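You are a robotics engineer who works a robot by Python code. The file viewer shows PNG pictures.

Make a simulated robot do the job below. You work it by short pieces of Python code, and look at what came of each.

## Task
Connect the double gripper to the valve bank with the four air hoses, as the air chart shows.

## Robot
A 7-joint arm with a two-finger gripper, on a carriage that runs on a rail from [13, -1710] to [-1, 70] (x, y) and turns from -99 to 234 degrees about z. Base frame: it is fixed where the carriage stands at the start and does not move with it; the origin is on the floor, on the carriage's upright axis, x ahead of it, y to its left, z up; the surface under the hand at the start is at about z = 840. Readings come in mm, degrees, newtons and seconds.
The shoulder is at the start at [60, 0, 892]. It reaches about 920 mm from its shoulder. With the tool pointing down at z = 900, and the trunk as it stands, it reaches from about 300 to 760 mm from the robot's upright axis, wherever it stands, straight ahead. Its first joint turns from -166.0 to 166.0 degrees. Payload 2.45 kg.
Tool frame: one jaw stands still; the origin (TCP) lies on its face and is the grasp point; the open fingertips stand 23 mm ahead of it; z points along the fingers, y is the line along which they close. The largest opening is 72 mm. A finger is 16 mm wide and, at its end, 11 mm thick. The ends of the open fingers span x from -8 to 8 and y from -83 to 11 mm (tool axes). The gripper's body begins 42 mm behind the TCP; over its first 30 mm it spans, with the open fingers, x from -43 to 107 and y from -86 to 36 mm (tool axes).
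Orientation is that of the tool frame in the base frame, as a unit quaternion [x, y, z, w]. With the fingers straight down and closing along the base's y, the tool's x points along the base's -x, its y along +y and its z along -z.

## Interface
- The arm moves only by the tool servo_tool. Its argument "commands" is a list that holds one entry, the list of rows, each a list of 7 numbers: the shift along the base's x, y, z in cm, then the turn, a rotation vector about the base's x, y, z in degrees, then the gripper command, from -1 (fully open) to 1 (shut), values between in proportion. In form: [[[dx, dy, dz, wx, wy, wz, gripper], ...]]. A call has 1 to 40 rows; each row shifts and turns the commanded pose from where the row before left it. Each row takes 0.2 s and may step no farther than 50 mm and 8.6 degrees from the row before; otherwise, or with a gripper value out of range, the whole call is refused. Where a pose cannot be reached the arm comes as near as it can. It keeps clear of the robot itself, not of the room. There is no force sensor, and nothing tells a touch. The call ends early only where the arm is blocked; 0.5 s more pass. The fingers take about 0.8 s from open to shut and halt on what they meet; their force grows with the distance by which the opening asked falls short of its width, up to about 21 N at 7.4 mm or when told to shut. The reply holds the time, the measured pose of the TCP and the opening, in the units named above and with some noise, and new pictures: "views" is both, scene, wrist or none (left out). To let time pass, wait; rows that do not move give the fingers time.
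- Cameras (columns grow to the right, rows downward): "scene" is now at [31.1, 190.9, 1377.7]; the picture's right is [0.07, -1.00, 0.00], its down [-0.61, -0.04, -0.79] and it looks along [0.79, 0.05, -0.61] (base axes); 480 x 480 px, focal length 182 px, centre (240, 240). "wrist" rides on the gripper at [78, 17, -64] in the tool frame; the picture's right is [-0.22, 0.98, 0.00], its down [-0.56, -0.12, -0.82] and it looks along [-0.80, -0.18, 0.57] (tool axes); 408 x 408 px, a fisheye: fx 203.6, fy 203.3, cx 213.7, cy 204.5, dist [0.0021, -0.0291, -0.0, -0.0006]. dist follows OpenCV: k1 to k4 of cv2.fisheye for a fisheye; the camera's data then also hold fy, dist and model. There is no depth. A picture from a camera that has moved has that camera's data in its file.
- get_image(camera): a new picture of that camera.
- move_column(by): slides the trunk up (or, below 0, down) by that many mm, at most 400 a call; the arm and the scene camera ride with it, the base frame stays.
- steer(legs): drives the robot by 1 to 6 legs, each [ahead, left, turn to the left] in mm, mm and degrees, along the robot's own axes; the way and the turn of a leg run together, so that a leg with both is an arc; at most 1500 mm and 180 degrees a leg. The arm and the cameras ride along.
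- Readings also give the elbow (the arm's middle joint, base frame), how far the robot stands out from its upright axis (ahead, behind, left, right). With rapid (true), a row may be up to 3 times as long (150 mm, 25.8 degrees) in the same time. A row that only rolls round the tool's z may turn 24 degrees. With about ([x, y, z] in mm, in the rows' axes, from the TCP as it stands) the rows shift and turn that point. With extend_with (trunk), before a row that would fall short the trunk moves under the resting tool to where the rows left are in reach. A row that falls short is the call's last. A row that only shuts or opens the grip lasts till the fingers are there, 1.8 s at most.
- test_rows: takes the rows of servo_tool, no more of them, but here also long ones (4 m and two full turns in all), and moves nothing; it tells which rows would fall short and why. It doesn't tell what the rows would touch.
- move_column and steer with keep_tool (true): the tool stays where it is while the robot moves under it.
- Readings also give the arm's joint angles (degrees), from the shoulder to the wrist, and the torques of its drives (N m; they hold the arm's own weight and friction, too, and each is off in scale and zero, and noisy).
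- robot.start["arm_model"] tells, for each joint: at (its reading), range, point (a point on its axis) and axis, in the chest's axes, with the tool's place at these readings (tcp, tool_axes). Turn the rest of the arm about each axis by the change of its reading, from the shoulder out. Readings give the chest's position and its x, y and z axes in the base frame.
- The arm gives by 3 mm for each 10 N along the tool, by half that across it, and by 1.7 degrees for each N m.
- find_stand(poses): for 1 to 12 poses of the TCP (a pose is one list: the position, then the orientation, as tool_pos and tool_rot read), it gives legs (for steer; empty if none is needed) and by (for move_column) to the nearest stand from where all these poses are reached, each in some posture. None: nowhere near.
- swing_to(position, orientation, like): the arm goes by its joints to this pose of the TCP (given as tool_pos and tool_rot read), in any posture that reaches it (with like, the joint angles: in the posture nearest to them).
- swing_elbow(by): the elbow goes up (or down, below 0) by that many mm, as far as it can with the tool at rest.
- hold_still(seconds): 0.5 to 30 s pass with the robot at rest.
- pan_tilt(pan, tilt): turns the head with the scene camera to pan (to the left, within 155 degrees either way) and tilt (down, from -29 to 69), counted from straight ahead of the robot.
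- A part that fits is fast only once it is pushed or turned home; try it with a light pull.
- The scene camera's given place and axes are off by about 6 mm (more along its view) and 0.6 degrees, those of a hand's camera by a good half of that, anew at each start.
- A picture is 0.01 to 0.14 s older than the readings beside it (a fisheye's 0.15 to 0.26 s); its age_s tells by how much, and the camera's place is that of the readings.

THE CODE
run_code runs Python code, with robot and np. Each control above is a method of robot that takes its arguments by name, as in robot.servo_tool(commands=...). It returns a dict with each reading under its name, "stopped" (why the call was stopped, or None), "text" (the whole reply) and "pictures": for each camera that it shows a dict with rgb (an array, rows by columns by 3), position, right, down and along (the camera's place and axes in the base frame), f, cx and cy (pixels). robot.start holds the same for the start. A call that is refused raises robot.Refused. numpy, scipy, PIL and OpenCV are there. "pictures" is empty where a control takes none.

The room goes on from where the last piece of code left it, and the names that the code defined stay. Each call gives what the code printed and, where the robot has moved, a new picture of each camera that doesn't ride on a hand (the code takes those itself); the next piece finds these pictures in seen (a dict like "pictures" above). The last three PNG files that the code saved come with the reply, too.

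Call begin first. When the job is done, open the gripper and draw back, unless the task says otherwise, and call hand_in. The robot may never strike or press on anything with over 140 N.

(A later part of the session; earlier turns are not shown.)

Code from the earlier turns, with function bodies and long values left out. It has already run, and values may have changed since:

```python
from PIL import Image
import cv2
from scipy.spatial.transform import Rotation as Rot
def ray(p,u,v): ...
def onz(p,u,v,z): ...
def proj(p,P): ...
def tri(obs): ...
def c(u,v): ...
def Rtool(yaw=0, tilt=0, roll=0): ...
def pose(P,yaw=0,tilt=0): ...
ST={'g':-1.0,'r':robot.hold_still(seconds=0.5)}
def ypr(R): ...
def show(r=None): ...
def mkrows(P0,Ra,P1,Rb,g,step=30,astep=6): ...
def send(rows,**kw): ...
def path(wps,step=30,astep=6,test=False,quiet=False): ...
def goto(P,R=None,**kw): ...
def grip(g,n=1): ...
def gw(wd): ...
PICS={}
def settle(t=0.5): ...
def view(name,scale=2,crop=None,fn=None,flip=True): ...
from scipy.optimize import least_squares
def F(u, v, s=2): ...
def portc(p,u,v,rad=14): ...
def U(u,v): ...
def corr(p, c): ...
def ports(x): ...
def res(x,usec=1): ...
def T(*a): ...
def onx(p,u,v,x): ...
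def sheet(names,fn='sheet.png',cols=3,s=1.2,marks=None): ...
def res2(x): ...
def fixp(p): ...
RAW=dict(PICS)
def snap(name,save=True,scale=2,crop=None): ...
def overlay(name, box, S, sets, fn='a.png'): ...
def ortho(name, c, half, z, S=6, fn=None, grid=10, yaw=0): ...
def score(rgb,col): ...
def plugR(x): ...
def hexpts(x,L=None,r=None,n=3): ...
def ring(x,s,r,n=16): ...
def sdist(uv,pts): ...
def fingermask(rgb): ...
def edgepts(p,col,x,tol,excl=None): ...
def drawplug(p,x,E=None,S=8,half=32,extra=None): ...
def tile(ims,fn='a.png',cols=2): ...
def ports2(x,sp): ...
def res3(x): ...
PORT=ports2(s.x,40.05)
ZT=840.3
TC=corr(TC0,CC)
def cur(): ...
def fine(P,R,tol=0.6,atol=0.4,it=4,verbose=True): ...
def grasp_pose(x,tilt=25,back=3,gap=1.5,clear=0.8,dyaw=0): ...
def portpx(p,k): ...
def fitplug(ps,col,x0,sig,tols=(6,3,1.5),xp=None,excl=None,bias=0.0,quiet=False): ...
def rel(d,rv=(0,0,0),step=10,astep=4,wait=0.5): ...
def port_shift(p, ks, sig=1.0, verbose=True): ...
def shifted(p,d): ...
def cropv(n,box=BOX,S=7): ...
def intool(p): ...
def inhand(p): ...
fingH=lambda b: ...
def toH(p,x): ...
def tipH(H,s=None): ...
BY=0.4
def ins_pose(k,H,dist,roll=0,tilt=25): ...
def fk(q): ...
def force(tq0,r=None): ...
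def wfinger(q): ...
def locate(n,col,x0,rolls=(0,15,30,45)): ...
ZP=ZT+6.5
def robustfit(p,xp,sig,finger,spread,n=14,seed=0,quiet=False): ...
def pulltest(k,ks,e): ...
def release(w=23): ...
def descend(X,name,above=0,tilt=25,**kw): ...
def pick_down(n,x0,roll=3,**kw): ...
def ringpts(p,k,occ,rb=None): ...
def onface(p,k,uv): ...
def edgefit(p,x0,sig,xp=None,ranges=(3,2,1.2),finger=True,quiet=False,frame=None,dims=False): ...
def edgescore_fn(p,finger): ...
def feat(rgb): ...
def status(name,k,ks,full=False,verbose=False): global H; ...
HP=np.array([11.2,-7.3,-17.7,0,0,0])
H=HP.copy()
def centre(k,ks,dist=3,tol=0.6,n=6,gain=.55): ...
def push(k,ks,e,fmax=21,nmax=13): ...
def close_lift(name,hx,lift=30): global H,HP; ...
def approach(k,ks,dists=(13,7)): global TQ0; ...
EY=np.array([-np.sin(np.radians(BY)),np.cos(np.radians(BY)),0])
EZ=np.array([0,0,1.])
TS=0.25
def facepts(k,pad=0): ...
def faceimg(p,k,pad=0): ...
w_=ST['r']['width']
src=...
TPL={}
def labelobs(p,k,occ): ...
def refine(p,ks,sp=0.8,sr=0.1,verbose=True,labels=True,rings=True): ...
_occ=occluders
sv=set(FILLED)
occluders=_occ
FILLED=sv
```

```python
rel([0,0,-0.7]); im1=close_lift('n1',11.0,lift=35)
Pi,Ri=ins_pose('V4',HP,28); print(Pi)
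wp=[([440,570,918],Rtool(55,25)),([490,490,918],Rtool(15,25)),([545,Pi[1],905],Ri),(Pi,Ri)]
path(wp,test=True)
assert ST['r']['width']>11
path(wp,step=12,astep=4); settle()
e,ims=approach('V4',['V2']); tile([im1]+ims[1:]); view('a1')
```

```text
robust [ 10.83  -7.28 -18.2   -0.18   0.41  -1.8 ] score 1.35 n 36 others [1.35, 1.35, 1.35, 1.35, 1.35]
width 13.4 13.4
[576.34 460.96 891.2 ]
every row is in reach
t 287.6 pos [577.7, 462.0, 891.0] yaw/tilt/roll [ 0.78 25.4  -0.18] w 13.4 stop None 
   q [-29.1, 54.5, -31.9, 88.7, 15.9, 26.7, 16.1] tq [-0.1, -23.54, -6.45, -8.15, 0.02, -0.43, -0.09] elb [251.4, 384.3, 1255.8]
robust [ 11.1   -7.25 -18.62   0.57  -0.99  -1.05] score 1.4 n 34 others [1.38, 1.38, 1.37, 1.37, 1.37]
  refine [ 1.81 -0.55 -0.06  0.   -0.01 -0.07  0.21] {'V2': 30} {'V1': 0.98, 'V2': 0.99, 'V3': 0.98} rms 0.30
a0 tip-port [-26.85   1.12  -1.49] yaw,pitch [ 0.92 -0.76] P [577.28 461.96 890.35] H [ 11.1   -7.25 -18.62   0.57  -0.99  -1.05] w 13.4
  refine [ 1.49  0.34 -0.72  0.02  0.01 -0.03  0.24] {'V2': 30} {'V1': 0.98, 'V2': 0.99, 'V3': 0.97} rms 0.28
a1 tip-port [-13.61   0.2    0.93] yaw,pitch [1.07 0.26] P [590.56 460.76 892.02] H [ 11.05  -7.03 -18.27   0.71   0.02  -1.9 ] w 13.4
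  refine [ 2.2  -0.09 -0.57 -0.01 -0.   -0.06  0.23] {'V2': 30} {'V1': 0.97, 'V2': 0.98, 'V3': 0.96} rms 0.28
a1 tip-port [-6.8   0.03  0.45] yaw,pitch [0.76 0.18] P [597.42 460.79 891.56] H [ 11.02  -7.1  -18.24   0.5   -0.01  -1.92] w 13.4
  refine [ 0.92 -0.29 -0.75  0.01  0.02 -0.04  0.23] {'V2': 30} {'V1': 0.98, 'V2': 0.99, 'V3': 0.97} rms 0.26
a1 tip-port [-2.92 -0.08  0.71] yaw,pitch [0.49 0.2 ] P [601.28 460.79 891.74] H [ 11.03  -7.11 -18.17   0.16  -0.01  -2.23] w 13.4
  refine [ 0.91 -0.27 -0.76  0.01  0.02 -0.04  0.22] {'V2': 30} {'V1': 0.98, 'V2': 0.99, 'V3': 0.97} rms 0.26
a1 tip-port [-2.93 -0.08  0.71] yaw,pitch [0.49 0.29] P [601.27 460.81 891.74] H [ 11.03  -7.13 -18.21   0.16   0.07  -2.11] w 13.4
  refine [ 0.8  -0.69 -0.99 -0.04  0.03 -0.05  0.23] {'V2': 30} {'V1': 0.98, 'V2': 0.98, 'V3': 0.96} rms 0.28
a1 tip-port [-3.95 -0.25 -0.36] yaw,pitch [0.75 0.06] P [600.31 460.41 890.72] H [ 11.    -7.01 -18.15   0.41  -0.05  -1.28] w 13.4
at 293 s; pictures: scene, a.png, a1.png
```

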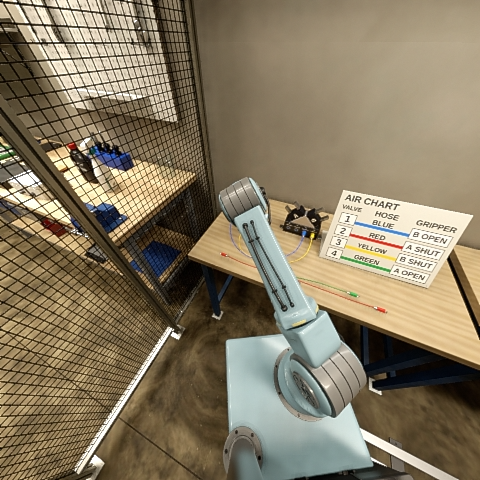

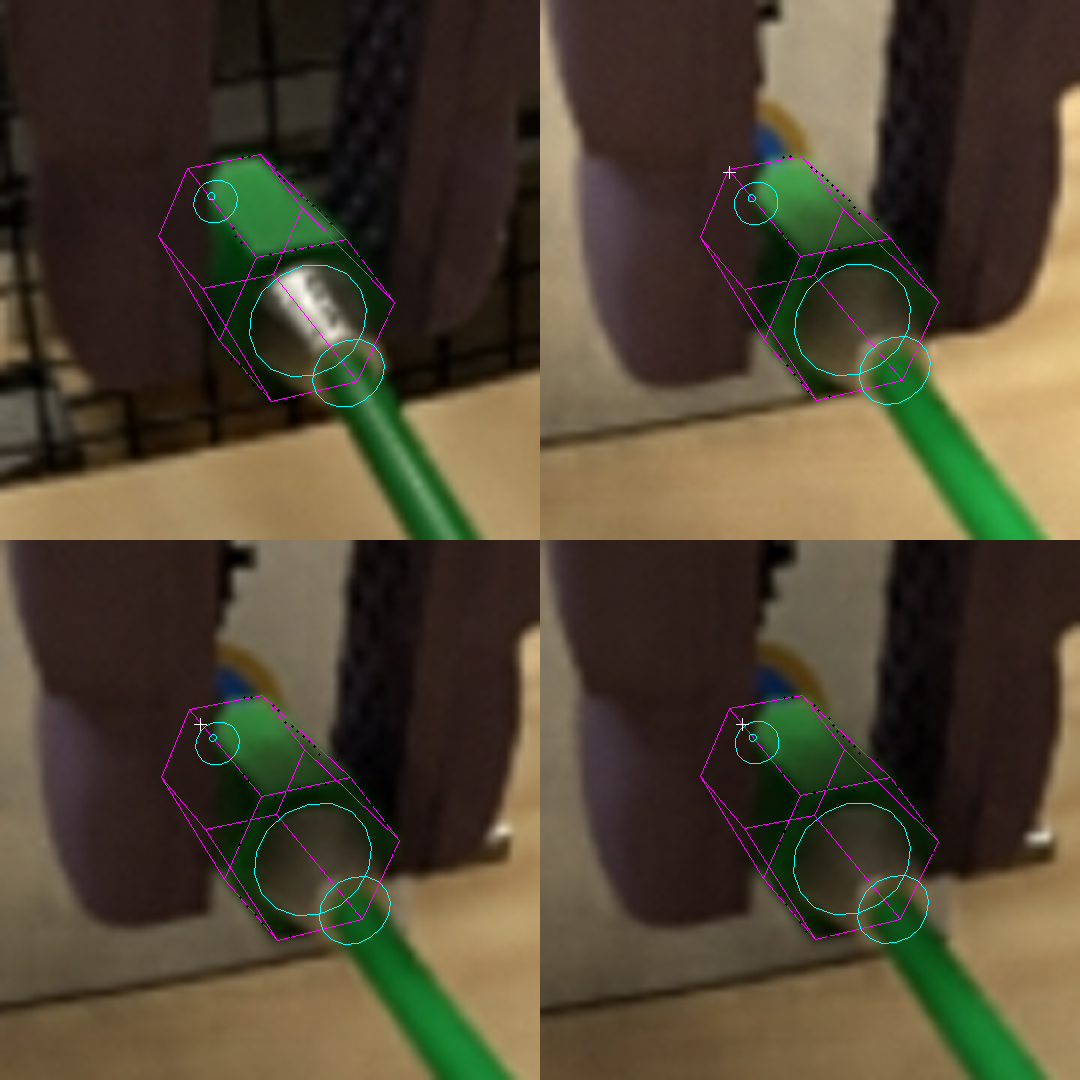

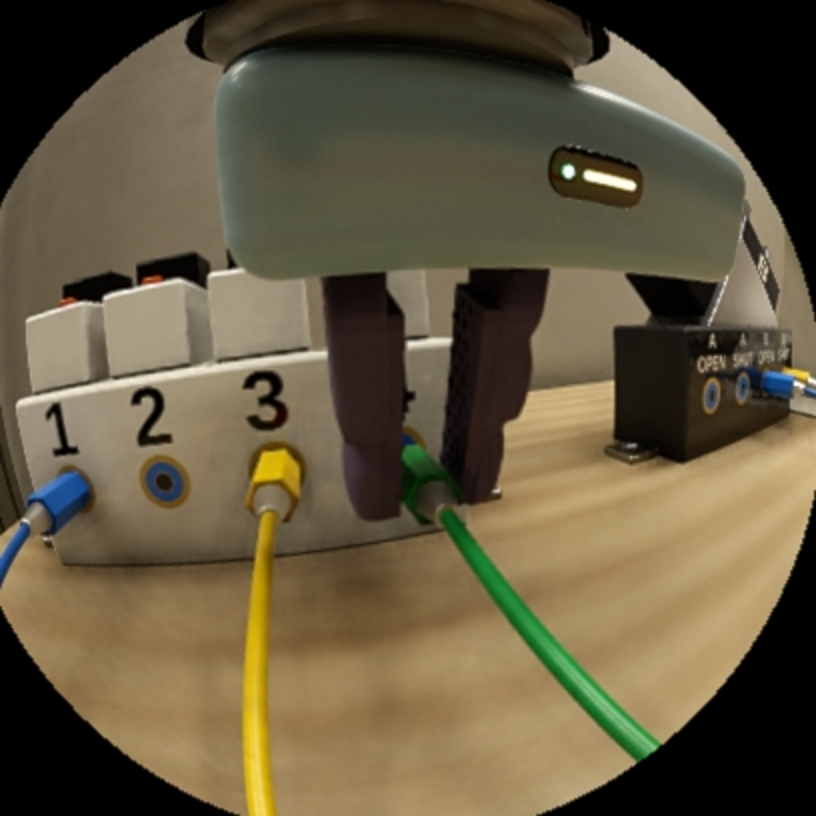

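```python
e,ims=push('V4',['V2'],e); tile(ims[-2:]); ok=False
if e[0]>7.5: ok=pulltest('V4',['V2'],e)
```

```text
cmd -2.0 F [ 0.   -0.28  0.01] a2 tip-port [-1.52 -1.29 -1.42] yaw,pitch [0.94 0.07] P [602.72 459.3  889.7 ] H [ 11.02  -7.01 -18.21   0.61  -0.06  -1.11] w 13.4
cmd 0.0 F [ 0.1  -2.79  0.07] a2 tip-port [-0.18 -0.33 -0.13] yaw,pitch [0.23 0.55] P [604.12 460.65 890.71] H [ 10.97  -7.09 -18.1    0.19   0.32  -2.6 ] w 13.4
cmd 2.0 F [ 2.14 -1.71  1.13] a2 tip-port [ 1.28 -0.41 -0.  ] yaw,pitch [-0.12  0.56] P [605.64 460.76 890.81] H [ 10.92  -7.12 -18.08  -0.03   0.34  -2.32] w 13.4
cmd 4.0 F [ 5.9  -0.71 -0.3 ] a2 tip-port [ 2.73 -0.25  0.02] yaw,pitch [-0.17  0.32] P [607.18 460.93 890.85] H [ 10.9   -7.07 -17.99   0.03   0.28  -1.23] w 13.4
cmd 6.0 F [ 9.26 -0.1  -0.9 ] a2 tip-port [ 4.03 -0.29 -0.05] yaw,pitch [-0.26  0.46] P [608.48 461.   890.86] H [ 10.92  -7.13 -18.11  -0.     0.46  -1.9 ] w 13.4
cmd 8.0 F [12.55  0.59 -0.49] a2 tip-port [ 4.92 -0.32 -0.09] yaw,pitch [-0.34  0.25] P [609.47 461.08 890.97] H [ 10.9   -7.21 -18.14  -0.06   0.48  -2.09] w 13.4
cmd 10.0 F [12.16  2.2  -1.27] a2 tip-port [ 6.69 -0.27 -0.16] yaw,pitch [-0.53  0.03] P [611.22 461.21 890.96] H [ 10.91  -7.18 -18.14  -0.23   0.21  -2.05] w 13.4
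cmd 12.0 F [10.98  0.65 -0.13] a2 tip-port [ 9.11 -0.35  0.01] yaw,pitch [-0.45  0.27] P [613.63 461.12 890.96] H [ 10.88  -7.21 -18.08  -0.15   0.34  -2.2 ] w 13.4
cmd 14.0 F [12.98  0.22 -0.5 ] a2 tip-port [ 9.42 -0.34 -0.08] yaw,pitch [-0.57 -0.1 ] P [614.04 461.15 891.08] H [ 10.9   -7.19 -18.07  -0.22   0.32  -1.87] w 13.4
cmd 16.0 F [19.34  1.34 -1.58] a2 tip-port [ 9.58 -0.31 -0.1 ] yaw,pitch [-0.62 -0.19] P [614.26 461.22 891.13] H [ 10.88  -7.19 -18.09  -0.21   0.34  -2.31] w 13.4
cmd 18.0 F [26.26  2.74 -0.88] a2 tip-port [ 9.5  -0.28 -0.18] yaw,pitch [-0.58 -0.35] P [614.26 461.26 891.24] H [ 10.92  -7.21 -18.15  -0.08   0.53  -1.38] w 13.4
cmd 10.0 F [ 0.36 -2.36  0.8 ] a3 tip-port [ 9.51 -0.31 -0.  ] yaw,pitch [-0.26  0.65] P [613.91 460.95 890.82] H [ 10.91  -7.19 -18.11  -0.21   0.53  -1.83] w 13.4
cmd 8.0 F [-2.26 -3.07 -0.22] a3 tip-port [ 9.49 -0.27  0.03] yaw,pitch [-0.15  0.79] P [613.82 460.94 890.75] H [ 10.9   -7.17 -18.11  -0.12   0.45  -1.84] w 13.4
cmd 6.5 F [-8.13 -5.39  1.18] a3 tip-port [ 9.43 -0.3   0.06] yaw,pitch [-0.02  0.89] P [613.71 460.78 890.73] H [ 10.89  -7.15 -18.1   -0.24   0.42  -1.92] w 13.4
held [ 0.48 -4.03  0.27]
at 308 s; pictures: scene, a.png
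```

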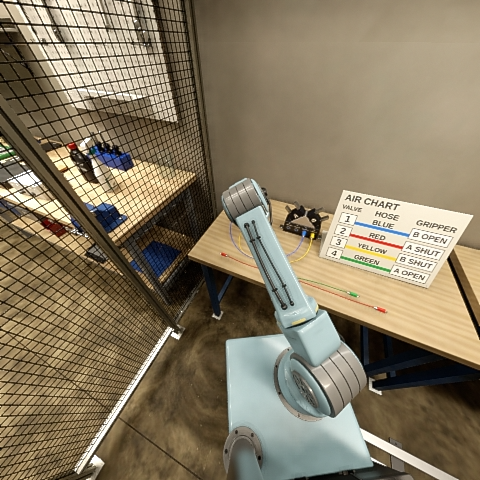

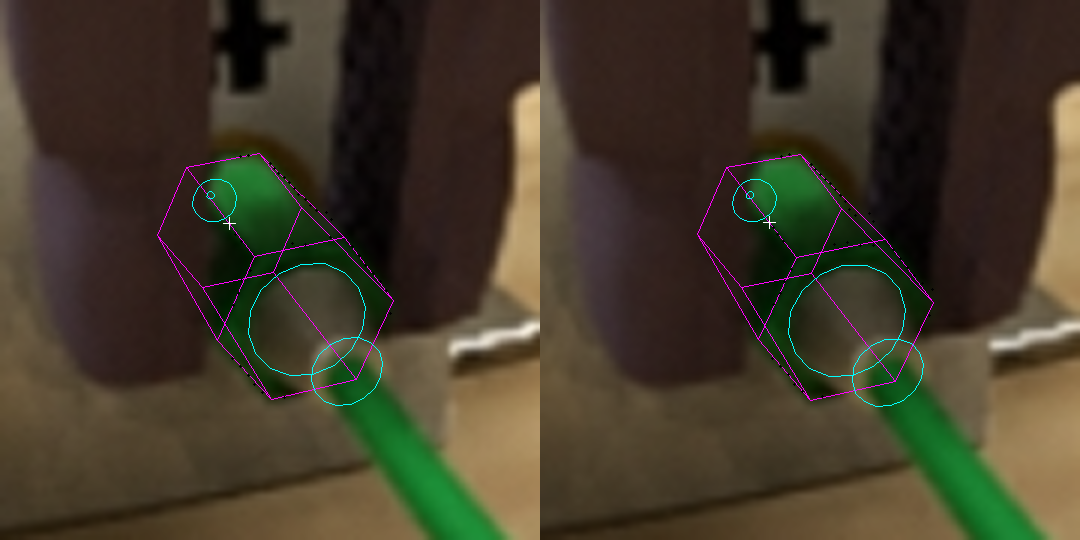

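```python
rel([0,0.8,0]); release(); FILLED.add('V4'); rel([-25,0,15],step=10); snap('s9',save=False)
sc=robot.get_image(camera='scene')['pictures']['scene']; Pb=onz(sc,354,295,ZP); print(Pb)
grip(gw(28),1)
path([([500,380,980],Rtool(0,10)),([450,150,980],Rtool(-70,0)),([Pb[0]-5,Pb[1]-30,930],Rtool(-90,0))]); settle(); snap('n2')
ortho('n2',(Pb[0]-10,Pb[1]),100,ZP,S=4,fn='a.png',grid=20);
```

```text
[400.26 -38.95 846.8 ]
t 319.7 pos [395.4, -67.3, 931.5] yaw/tilt/roll [-89.84  -0.16   0.16] w 27.5 stop None 
   q [18.3, 33.7, -46.9, 129.8, 35.5, 40.3, 8.6] tq [-0.18, -13.96, -5.44, -6.16, -0.02, 0.31, -0.06] elb [297.9, 115.2, 1367.1]
at 320 s; pictures: scene, n2.png, a.png
```

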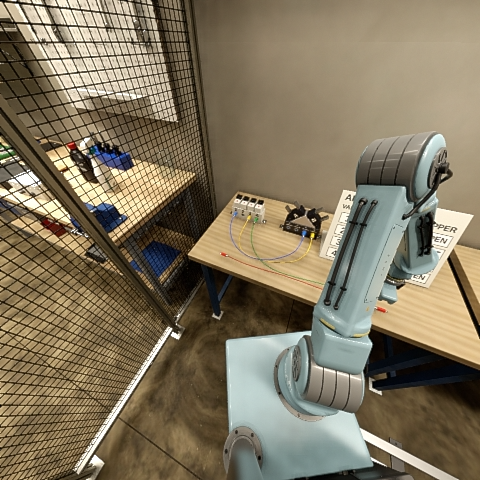

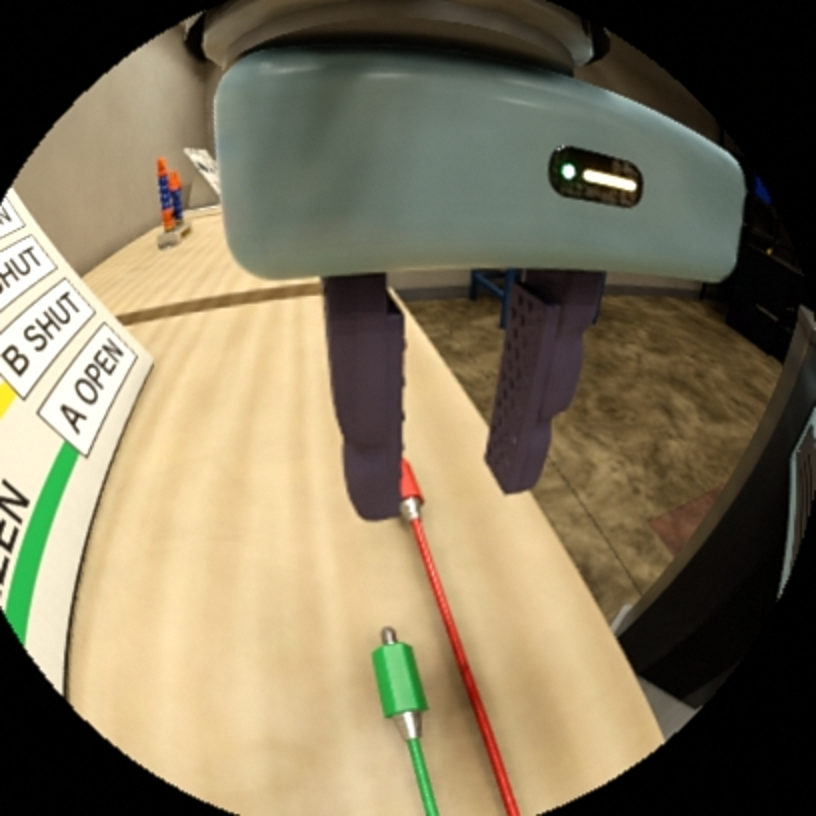

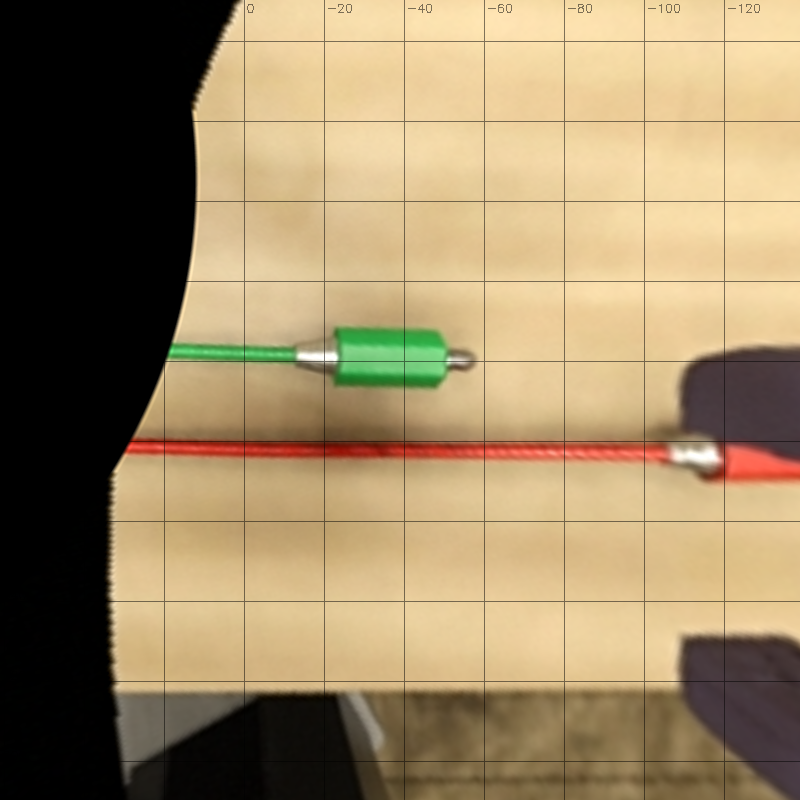

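```python
Pg,Rg=grasp_pose([400.7,-36,ZP,-91.5]); path([(Pg+[0,0,50],Rg),(Pg,Rg)],test=True)
grip(gw(19),2); print(ST['r']['width'])
d,rv,x=pick_down('n2',[400.7,-35.5,ZP,-91.5,0,0],gap=1.3); view('d3'); show()
```

```text
every row is in reach
19.0
robust [400.77 -35.07 846.7  -91.2    0.02   2.48] score 2.22 n 87 others [2.22, 2.22, 2.22, 2.22, 2.22]
t 322.8 pos [410.0, -20.9, 878.7] yaw/tilt/roll [-91.12  24.91  -0.17] w 19.0 stop None 
   q [-4.2, 48.2, -52.0, 134.1, 47.0, 16.6, 30.6] tq [-0.11, -15.11, -7.49, -3.62, -0.19, -0.2, -0.14] elb [332.4, 249.7, 1294.3]
robust [399.78 -37.87 845.39 -91.41  -0.01   1.41] score 1.9 n 63 others [1.9, 1.9, 1.9, 1.9, 1.9]
 move [ -1.72  -2.4  -11.51] [-0.18 -0.21 -0.33] P [410.58 -24.05 879.43] tool [410.2, -21.1, 878.9]
[-1.    0.79  2.5 ]
robust [400.09 -37.08 845.54 -91.89   0.18   0.39] score 1.83 n 49 others [1.82, 1.82, 1.82, 1.82, 1.82]
 move [ 0.56 -0.35 -3.61] [ 0.03  0.14 -0.34] P [408.71 -25.39 867.97] tool [407.9, -24.3, 868.6]
[-0.62  0.69  0.85]
robust [399.74 -36.08 845.78 -91.79   0.28   0.78] score 1.76 n 52 others [1.76, 1.76, 1.76, 1.76, 1.76]
 move [-0.66 -0.6  -0.71] [0.06 0.16 0.28] P [409.55 -24.13 865.02] tool [409.5, -23.3, 865.1]
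t 325.8 pos [409.5, -23.3, 865.1] yaw/tilt/roll [-92.11  25.08   0.22] w 19.0 stop None 
   q [-1.4, 48.9, -48.3, 134.2, 50.4, 13.3, 30.7] tq [-0.65, -15.39, -7.3, -3.5, -0.07, -0.25, -0.08] elb [342.9, 239.9, 1291.1]
at 326 s; pictures: scene, a.png, d3.png
```

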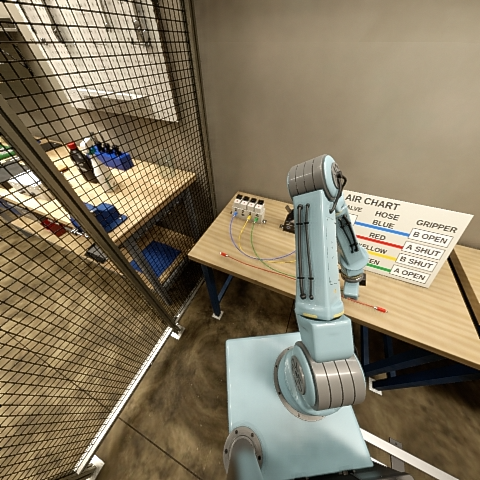

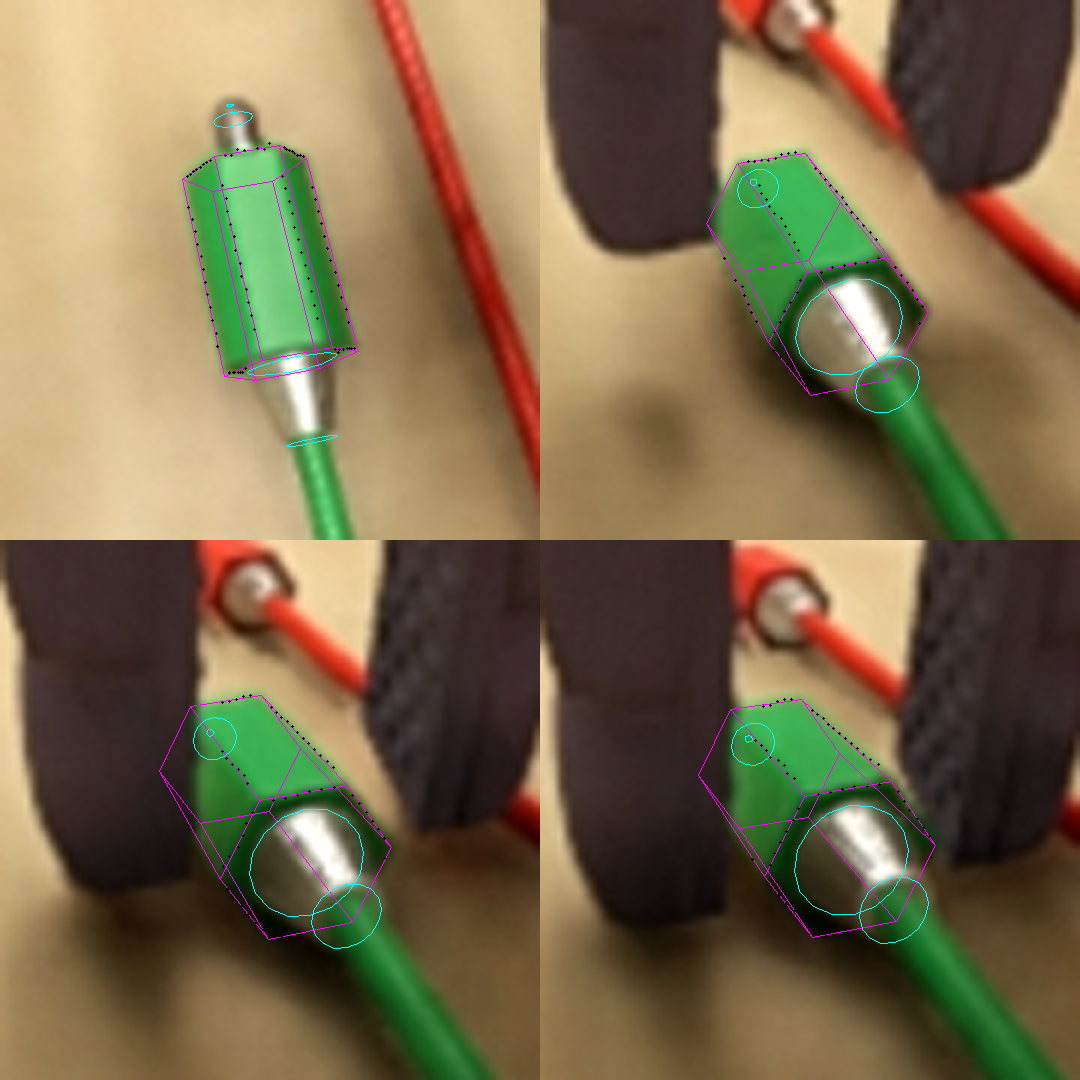

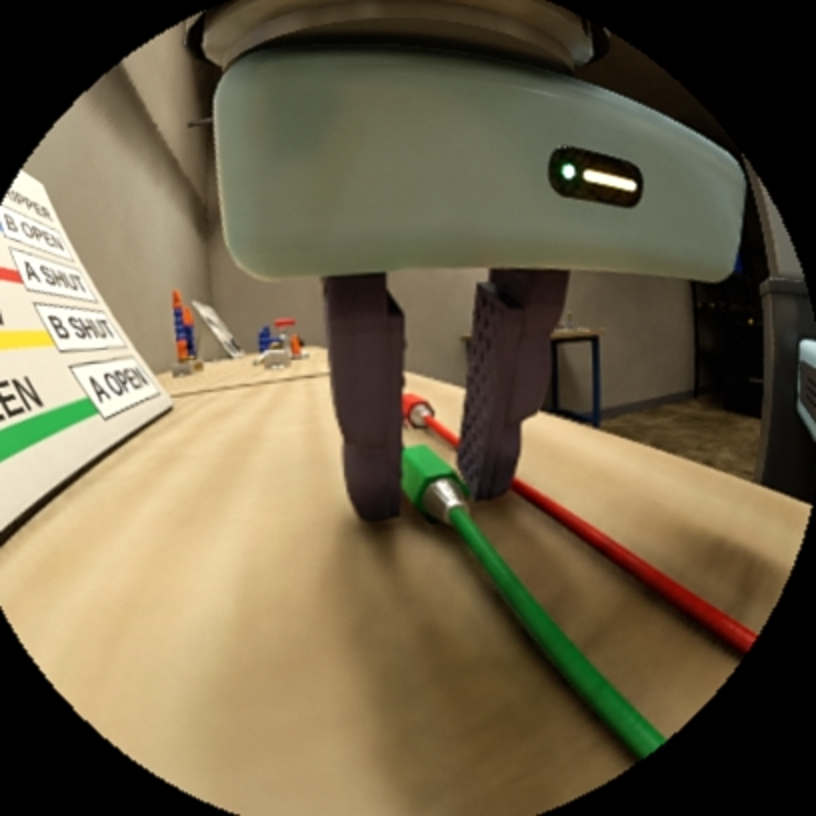

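```python
def close_lift(name,hx,lift=30):
    global H,HP
    if ST['r']['width']>23: grip(gw(18),2)
    grip(1,3); w0=ST['r']['width']
    rel([0,0,lift],step=8); p=snap(name,save=False); hq=inhand(p)
    H,M=robustfit(hq,[hx,-7.2,-18.4,0,0,0],[.4,2,2,.7,.7,4],fingH,[.3,1.5,2.5,.5,.7,4],n=8); HP=np.r_[hx,-7.2,H[2],0,0,0]
    print('width',w0,ST['r']['width']); return drawplug(hq,H,M,S=6,half=45)
im1=close_lift('n3',11.0,lift=35)
Pi,Ri=ins_pose('AO',HP,28,roll=-10); print(Pi)
wp=[([450,40,915],Rtool(-65,25)),([480,140,920],Rtool(-35,25,-5)),([515,250,920],Rtool(-10,25,-10)),([545,Pi[1],Pi[2]+12],Ri),(Pi,Ri)]
path(wp,test=True)
assert ST['r']['width']>11
path(wp[:4],step=12,astep=4); settle(); snap('n4'); tile([im1],cols=1)
```

```text
robust [ 11.08  -7.35 -18.76   0.89  -0.67  -2.84] score 1.81 n 35 others [1.81, 1.81, 1.81, 1.81, 1.8]
width 13.4 13.4
[577.7  294.   890.02]
every row is in reach
t 335.3 pos [543.1, 294.4, 901.6] yaw/tilt/roll [  0.31  25.25 -10.18] w 13.4 stop None 
   q [-25.6, 45.2, -36.6, 112.9, 19.2, 12.7, 4.2] tq [-0.28, -18.95, -6.53, -6.55, 0.05, -0.34, -0.02] elb [247.3, 338.5, 1303.3]
at 336 s; pictures: scene, n4.png, a.png
```

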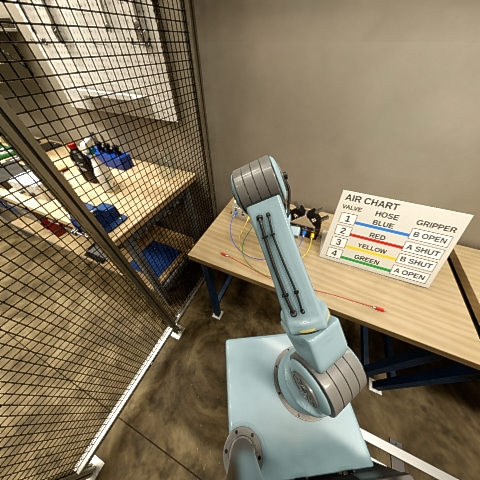

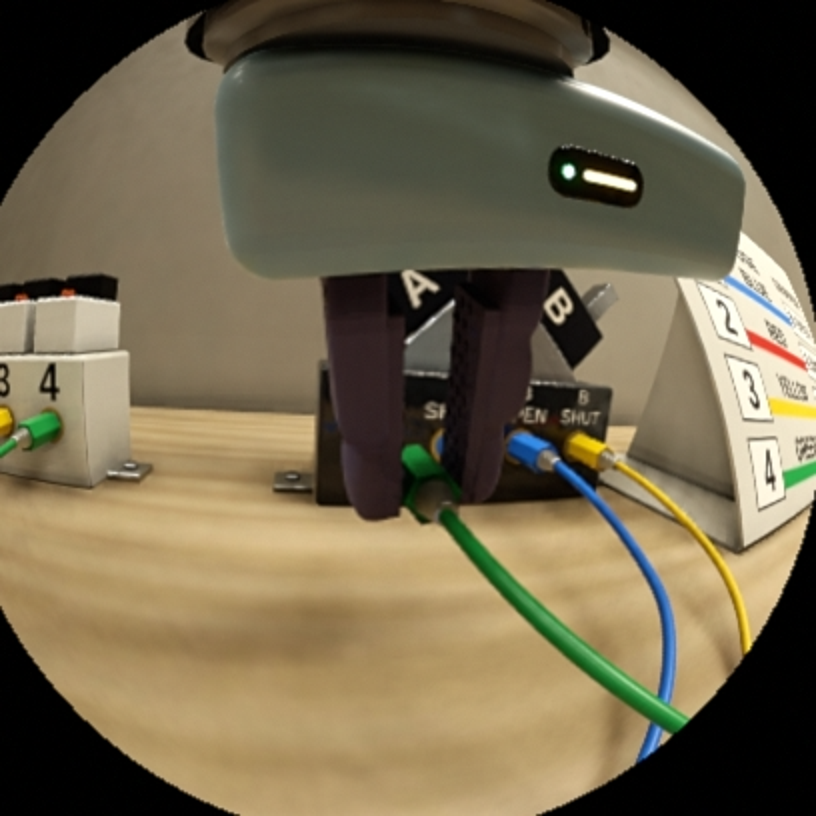

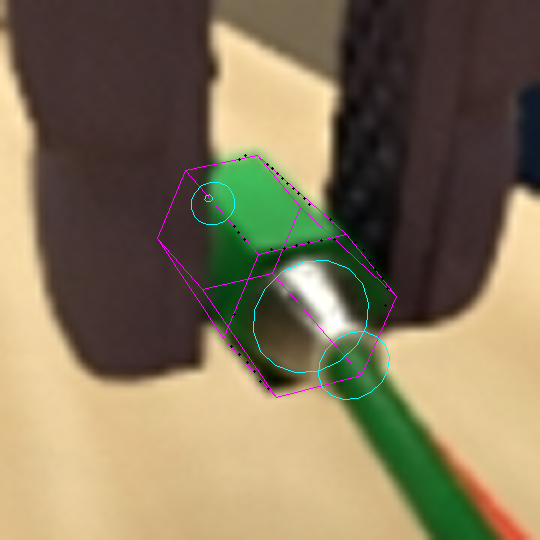

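```python
goto(Pi,Ri,step=10); settle()
e,ims=approach('AO',['AS']); tile(ims); view('a1')
```

```text
t 337.0 pos [576.7, 294.0, 892.1] yaw/tilt/roll [  0.33  25.25 -10.07] w 13.4 stop None 
   q [-21.7, 48.5, -35.1, 106.5, 18.4, 15.3, 2.9] tq [-0.04, -19.76, -7.52, -6.88, -0.13, -0.34, -0.05] elb [275.7, 338.6, 1289.7]
robust [ 11.    -7.2  -18.19  -0.03   0.19  -1.87] score 1.29 n 35 others [1.29, 1.29, 1.29, 1.29, 1.28]
  refine [ 0.06  0.23 -0.27  0.01  0.01  0.01  0.  ] {} {'BO': 0.97, 'BS': 0.93} rms 0.13
a0 tip-port [-27.96   0.06   1.87] yaw,pitch [0.01 0.44] P [577.66 294.17 891.1 ] H [ 11.    -7.2  -18.19  -0.03   0.19  -1.87] w 13.4
  refine [ 0.72  0.82 -1.07  0.07  0.03  0.05 -0.  ] {'AS': 8} {'BO': 0.97, 'BS': 0.92} rms 0.25
a1 tip-port [-13.09   1.09   0.38] yaw,pitch [-0.3  -0.37] P [592.66 295.12 889.79] H [ 11.01  -6.99 -17.95  -0.37  -0.16  -0.9 ] w 13.4
  refine [ 0.93  0.84 -0.28  0.05  0.    0.05  0.  ] {'AS': 12} {'BO': 0.96, 'BS': 0.92} rms 0.26
a1 tip-port [-7.18 -0.58  0.15] yaw,pitch [-0.32 -0.29] P [598.56 293.57 889.54] H [ 11.01  -7.08 -18.    -0.35  -0.12  -0.56] w 13.4
  refine [ 0.85  0.73 -0.18  0.04  0.    0.05 -0.02] {'AS': 14} {'BO': 0.96, 'BS': 0.91} rms 0.17
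a1 tip-port [-3.54 -0.43  0.42] yaw,pitch [-0.22 -0.56] P [602.19 293.59 889.84] H [ 11.03  -7.02 -17.9   -0.22  -0.37  -1.16] w 13.4
  refine [ 0.87  0.76 -0.17  0.04  0.    0.05 -0.03] {'AS': 14} {'BO': 0.96, 'BS': 0.91} rms 0.17
a1 tip-port [-3.62 -0.57  0.5 ] yaw,pitch [-0.43 -0.34] P [602.11 293.61 889.84] H [ 11.03  -7.09 -17.92  -0.46  -0.19  -2.22] w 13.4
  refine [ 1.41 -0.25  0.28  0.04 -0.01  0.05 -0.04] {'AS': 17} {'BO': 0.96, 'BS': 0.91} rms 0.29
a1 tip-port [-3.43  1.48  0.54] yaw,pitch [-0.11 -0.58] P [602.27 295.29 889.83] H [ 11.04  -6.88 -17.76  -0.09  -0.45  -2.04] w 13.4
  refine [ 0.14  0.05 -0.48  0.05  0.02  0.   -0.03] {'AS': 17} {'BO': 0.96, 'BS': 0.91} rms 0.17
a1 tip-port [-3.13  1.09 -0.88] yaw,pitch [ 0.08 -0.59] P [602.66 294.92 888.65] H [ 10.99  -6.91 -17.98   0.06  -0.29  -1.18] w 13.4
  refine [ 0.91  0.48 -0.34  0.04  0.01  0.05 -0.04] {'AS': 16} {'BO': 0.96, 'BS': 0.91} rms 0.17
a1 tip-port [-2.93  0.12  0.35] yaw,pitch [-0.37 -0.52] P [602.83 294.25 889.8 ] H [ 11.01  -7.07 -17.93  -0.38  -0.31  -1.49] w 13.4
at 345 s; pictures: scene, a.png, a1.png
```

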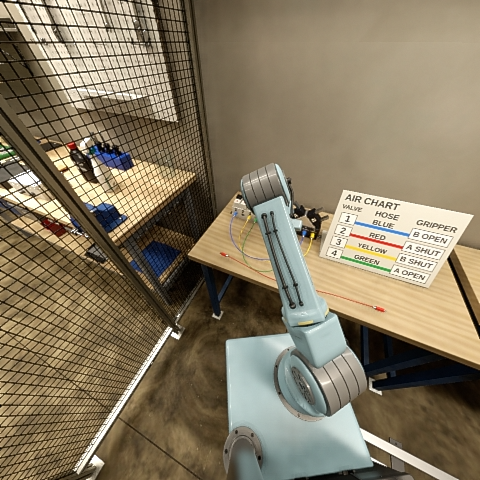

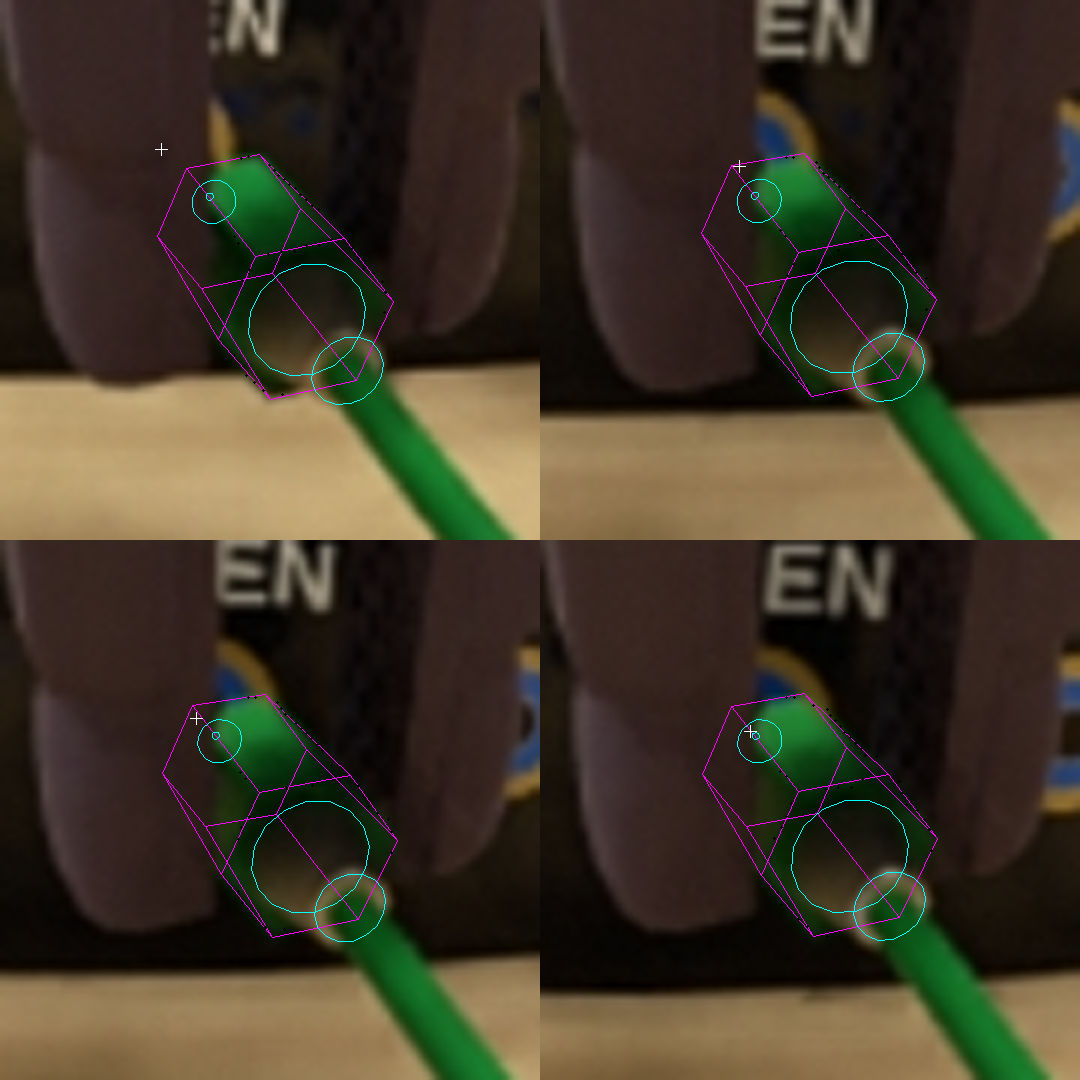

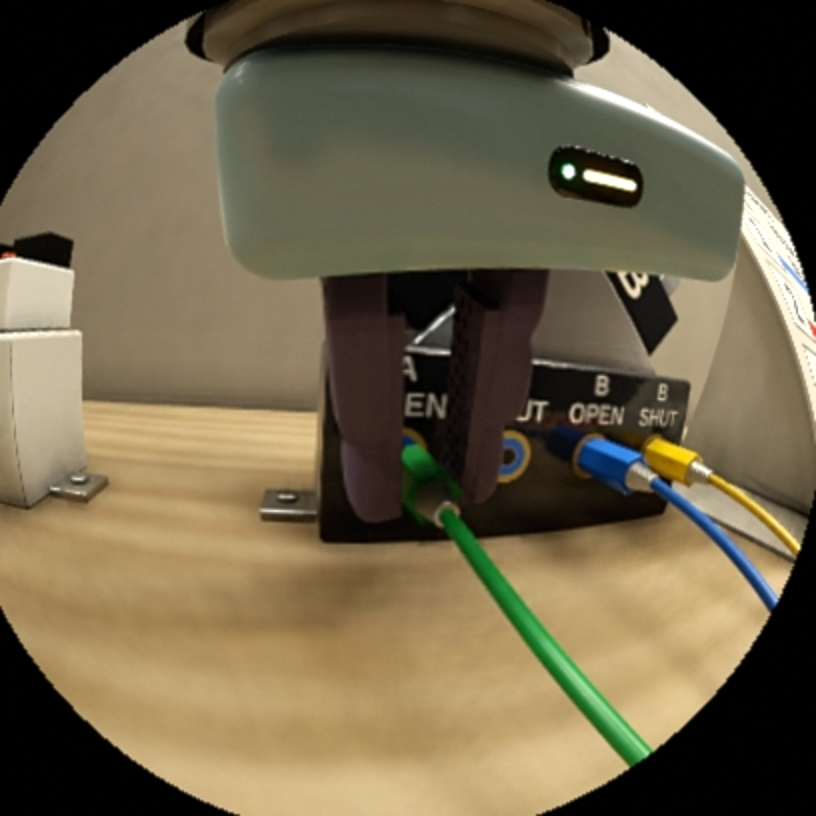

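```python
e,ims=push('AO',['AS'],e); tile(ims[-2:]); ok=False
if e[0]>7.5: ok=pulltest('AO',['AS'],e)
```

```text
cmd -0.9 F [ 0.25 -1.09 -0.96] a2 tip-port [-1.19 -0.69  0.19] yaw,pitch [-0.38 -0.4 ] P [604.53 293.46 889.6 ] H [ 11.03  -7.07 -17.97  -0.38  -0.24  -2.55] w 13.4
cmd 1.1 F [ 1.87 -2.48  1.11] a2 tip-port [0.11 0.37 0.5 ] yaw,pitch [ 0.04 -0.58] P [605.85 294.16 890.05] H [ 11.03  -6.9  -17.97  -0.08  -0.25  -2.21] w 13.4
cmd 3.1 F [ 4.61 -2.53 -0.21] a2 tip-port [1.89 0.17 0.3 ] yaw,pitch [ 0.09 -0.62] P [607.65 294.19 889.89] H [ 11.03  -7.11 -18.04   0.08  -0.25  -2.56] w 13.4
cmd 5.1 F [ 7.94 -2.85 -1.47] a2 tip-port [2.94 0.13 0.38] yaw,pitch [-0.11 -0.81] P [608.71 294.1  890.  ] H [ 11.04  -7.   -17.96  -0.09  -0.4   -2.33] w 13.4
cmd 7.1 F [10.61 -2.96  0.99] a2 tip-port [3.32 0.23 0.42] yaw,pitch [ 0.17 -0.61] P [609.14 294.23 890.29] H [ 11.05  -7.2  -18.23   0.09   0.03  -3.09] w 13.4
cmd 9.1 F [14.17 -0.8   1.11] a2 tip-port [4.49 0.21 0.44] yaw,pitch [-0.35 -1.06] P [610.38 294.32 890.32] H [ 11.05  -7.09 -18.03  -0.2   -0.33  -3.49] w 13.4
cmd 11.1 F [10.28 -2.29 -0.03] a2 tip-port [7.47 0.05 0.49] yaw,pitch [-0.35 -0.53] P [613.29 294.14 890.04] H [ 11.01  -7.1  -17.96  -0.32  -0.13  -1.76] w 13.4
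cmd 13.1 F [12.05 -2.75  0.98] a2 tip-port [8.32 0.64 0.59] yaw,pitch [-0.19 -1.05] P [614.21 294.31 890.3 ] H [ 11.01  -6.78 -17.81  -0.11  -0.38   0.43] w 13.4
cmd 15.1 F [20.24 -2.66 -1.75] a2 tip-port [8.55 0.13 0.44] yaw,pitch [-0.47 -0.67] P [614.42 294.35 890.13] H [ 11.05  -7.12 -18.02  -0.24  -0.08  -2.27] w 13.4
cmd 17.1 F [23.75 -2.7  -0.81] a2 tip-port [8.41 0.3  0.47] yaw,pitch [-0.47 -0.97] P [614.42 294.34 890.34] H [ 11.    -6.99 -17.99  -0.28  -0.06  -1.21] w 13.4
cmd 8.9 F [ 3.9  -1.18  0.65] a3 tip-port [8.59 0.18 0.43] yaw,pitch [-0.5  -0.41] P [614.37 294.31 889.89] H [ 11.04  -7.05 -17.94  -0.43  -0.13  -1.89] w 13.4
cmd 6.9 F [-1.88 -1.64  1.  ] a3 tip-port [8.62 0.21 0.51] yaw,pitch [-0.23 -0.31] P [614.26 294.14 889.91] H [ 11.06  -7.04 -17.94  -0.3   -0.28  -2.03] w 13.4
cmd 5.4 F [-4.85 -1.91  0.9 ] a3 tip-port [8.63 0.11 0.51] yaw,pitch [-0.15  0.01] P [614.24 294.03 889.82] H [ 11.04  -7.07 -18.    -0.37  -0.08  -2.11] w 13.4
cmd 4.4 F [-8.78 -1.68  1.64] a3 tip-port [8.3  0.26 0.69] yaw,pitch [-0.22  0.1 ] P [613.91 294.13 889.81] H [ 10.99  -7.02 -17.87  -0.53  -0.15  -1.92] w 13.4
held [ 0.03 -2.06 -1.01]
at 360 s; pictures: scene, a.png
```

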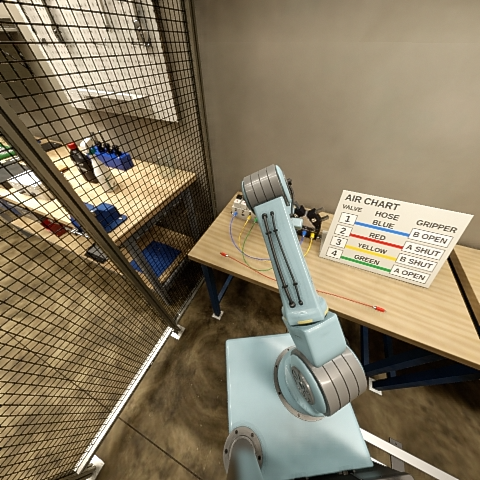

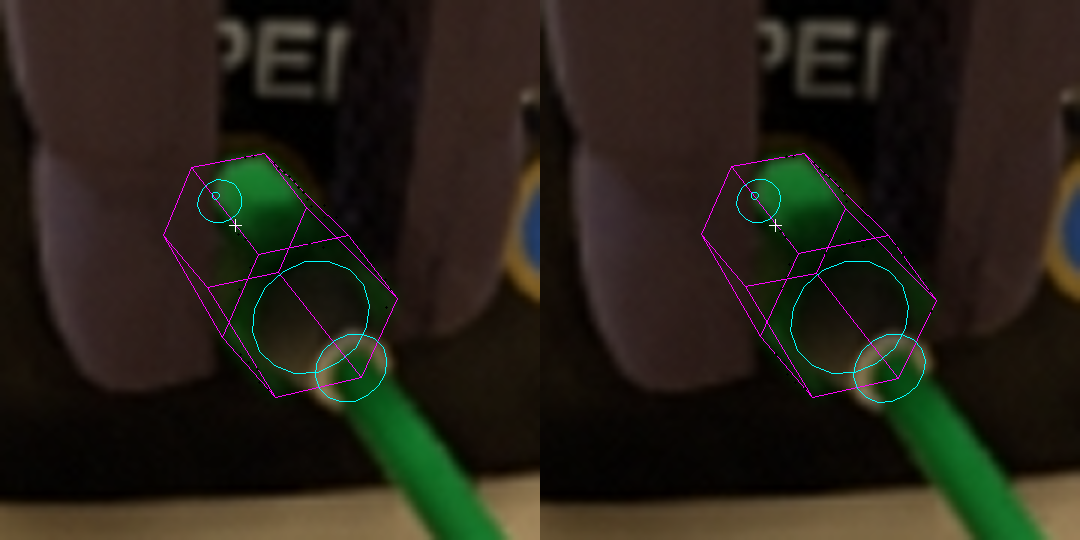

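```python
release(); FILLED.add('AO'); rel([-25,0,15],step=10); snap('s10',save=False)
grip(gw(28),1)
goto([420,330,1010],Rtool(0,-15)); settle(); snap('s11',save=False)
path([([380,500,980],Rtool(70,-5)),([360,543,930],Rtool(90,0))]); settle(); snap('r0',save=False)
sheet(['s10','s11','r0'],cols=3,s=1.5)
tile([ortho('s11',(470,330),280,ZT+3,S=1.5,grid=50),ortho('r0',(370,510),70,ZP,S=6,grid=20)])
```

```text
t 367.1 pos [419.3, 328.6, 1014.3] yaw/tilt/roll [  0.23 -15.06   0.03] w 27.5 stop None 
   q [-23.7, 30.2, -32.4, 107.5, 3.1, 74.7, -12.8] tq [0.6, -15.77, -3.2, -8.53, -0.03, 0.47, -0.02] elb [204.7, 271.7, 1376.0]
t 371.2 pos [359.4, 541.6, 931.2] yaw/tilt/roll [89.84 -0.    0.16] w 27.5 stop None 
   q [-30.9, 41.1, -7.4, 96.4, -5.8, 50.1, -53.7] tq [-0.01, -21.01, -1.72, -8.64, 0.08, -0.05, -0.01] elb [204.0, 351.5, 1323.5]
at 372 s; pictures: scene, sheet.png, a.png
```

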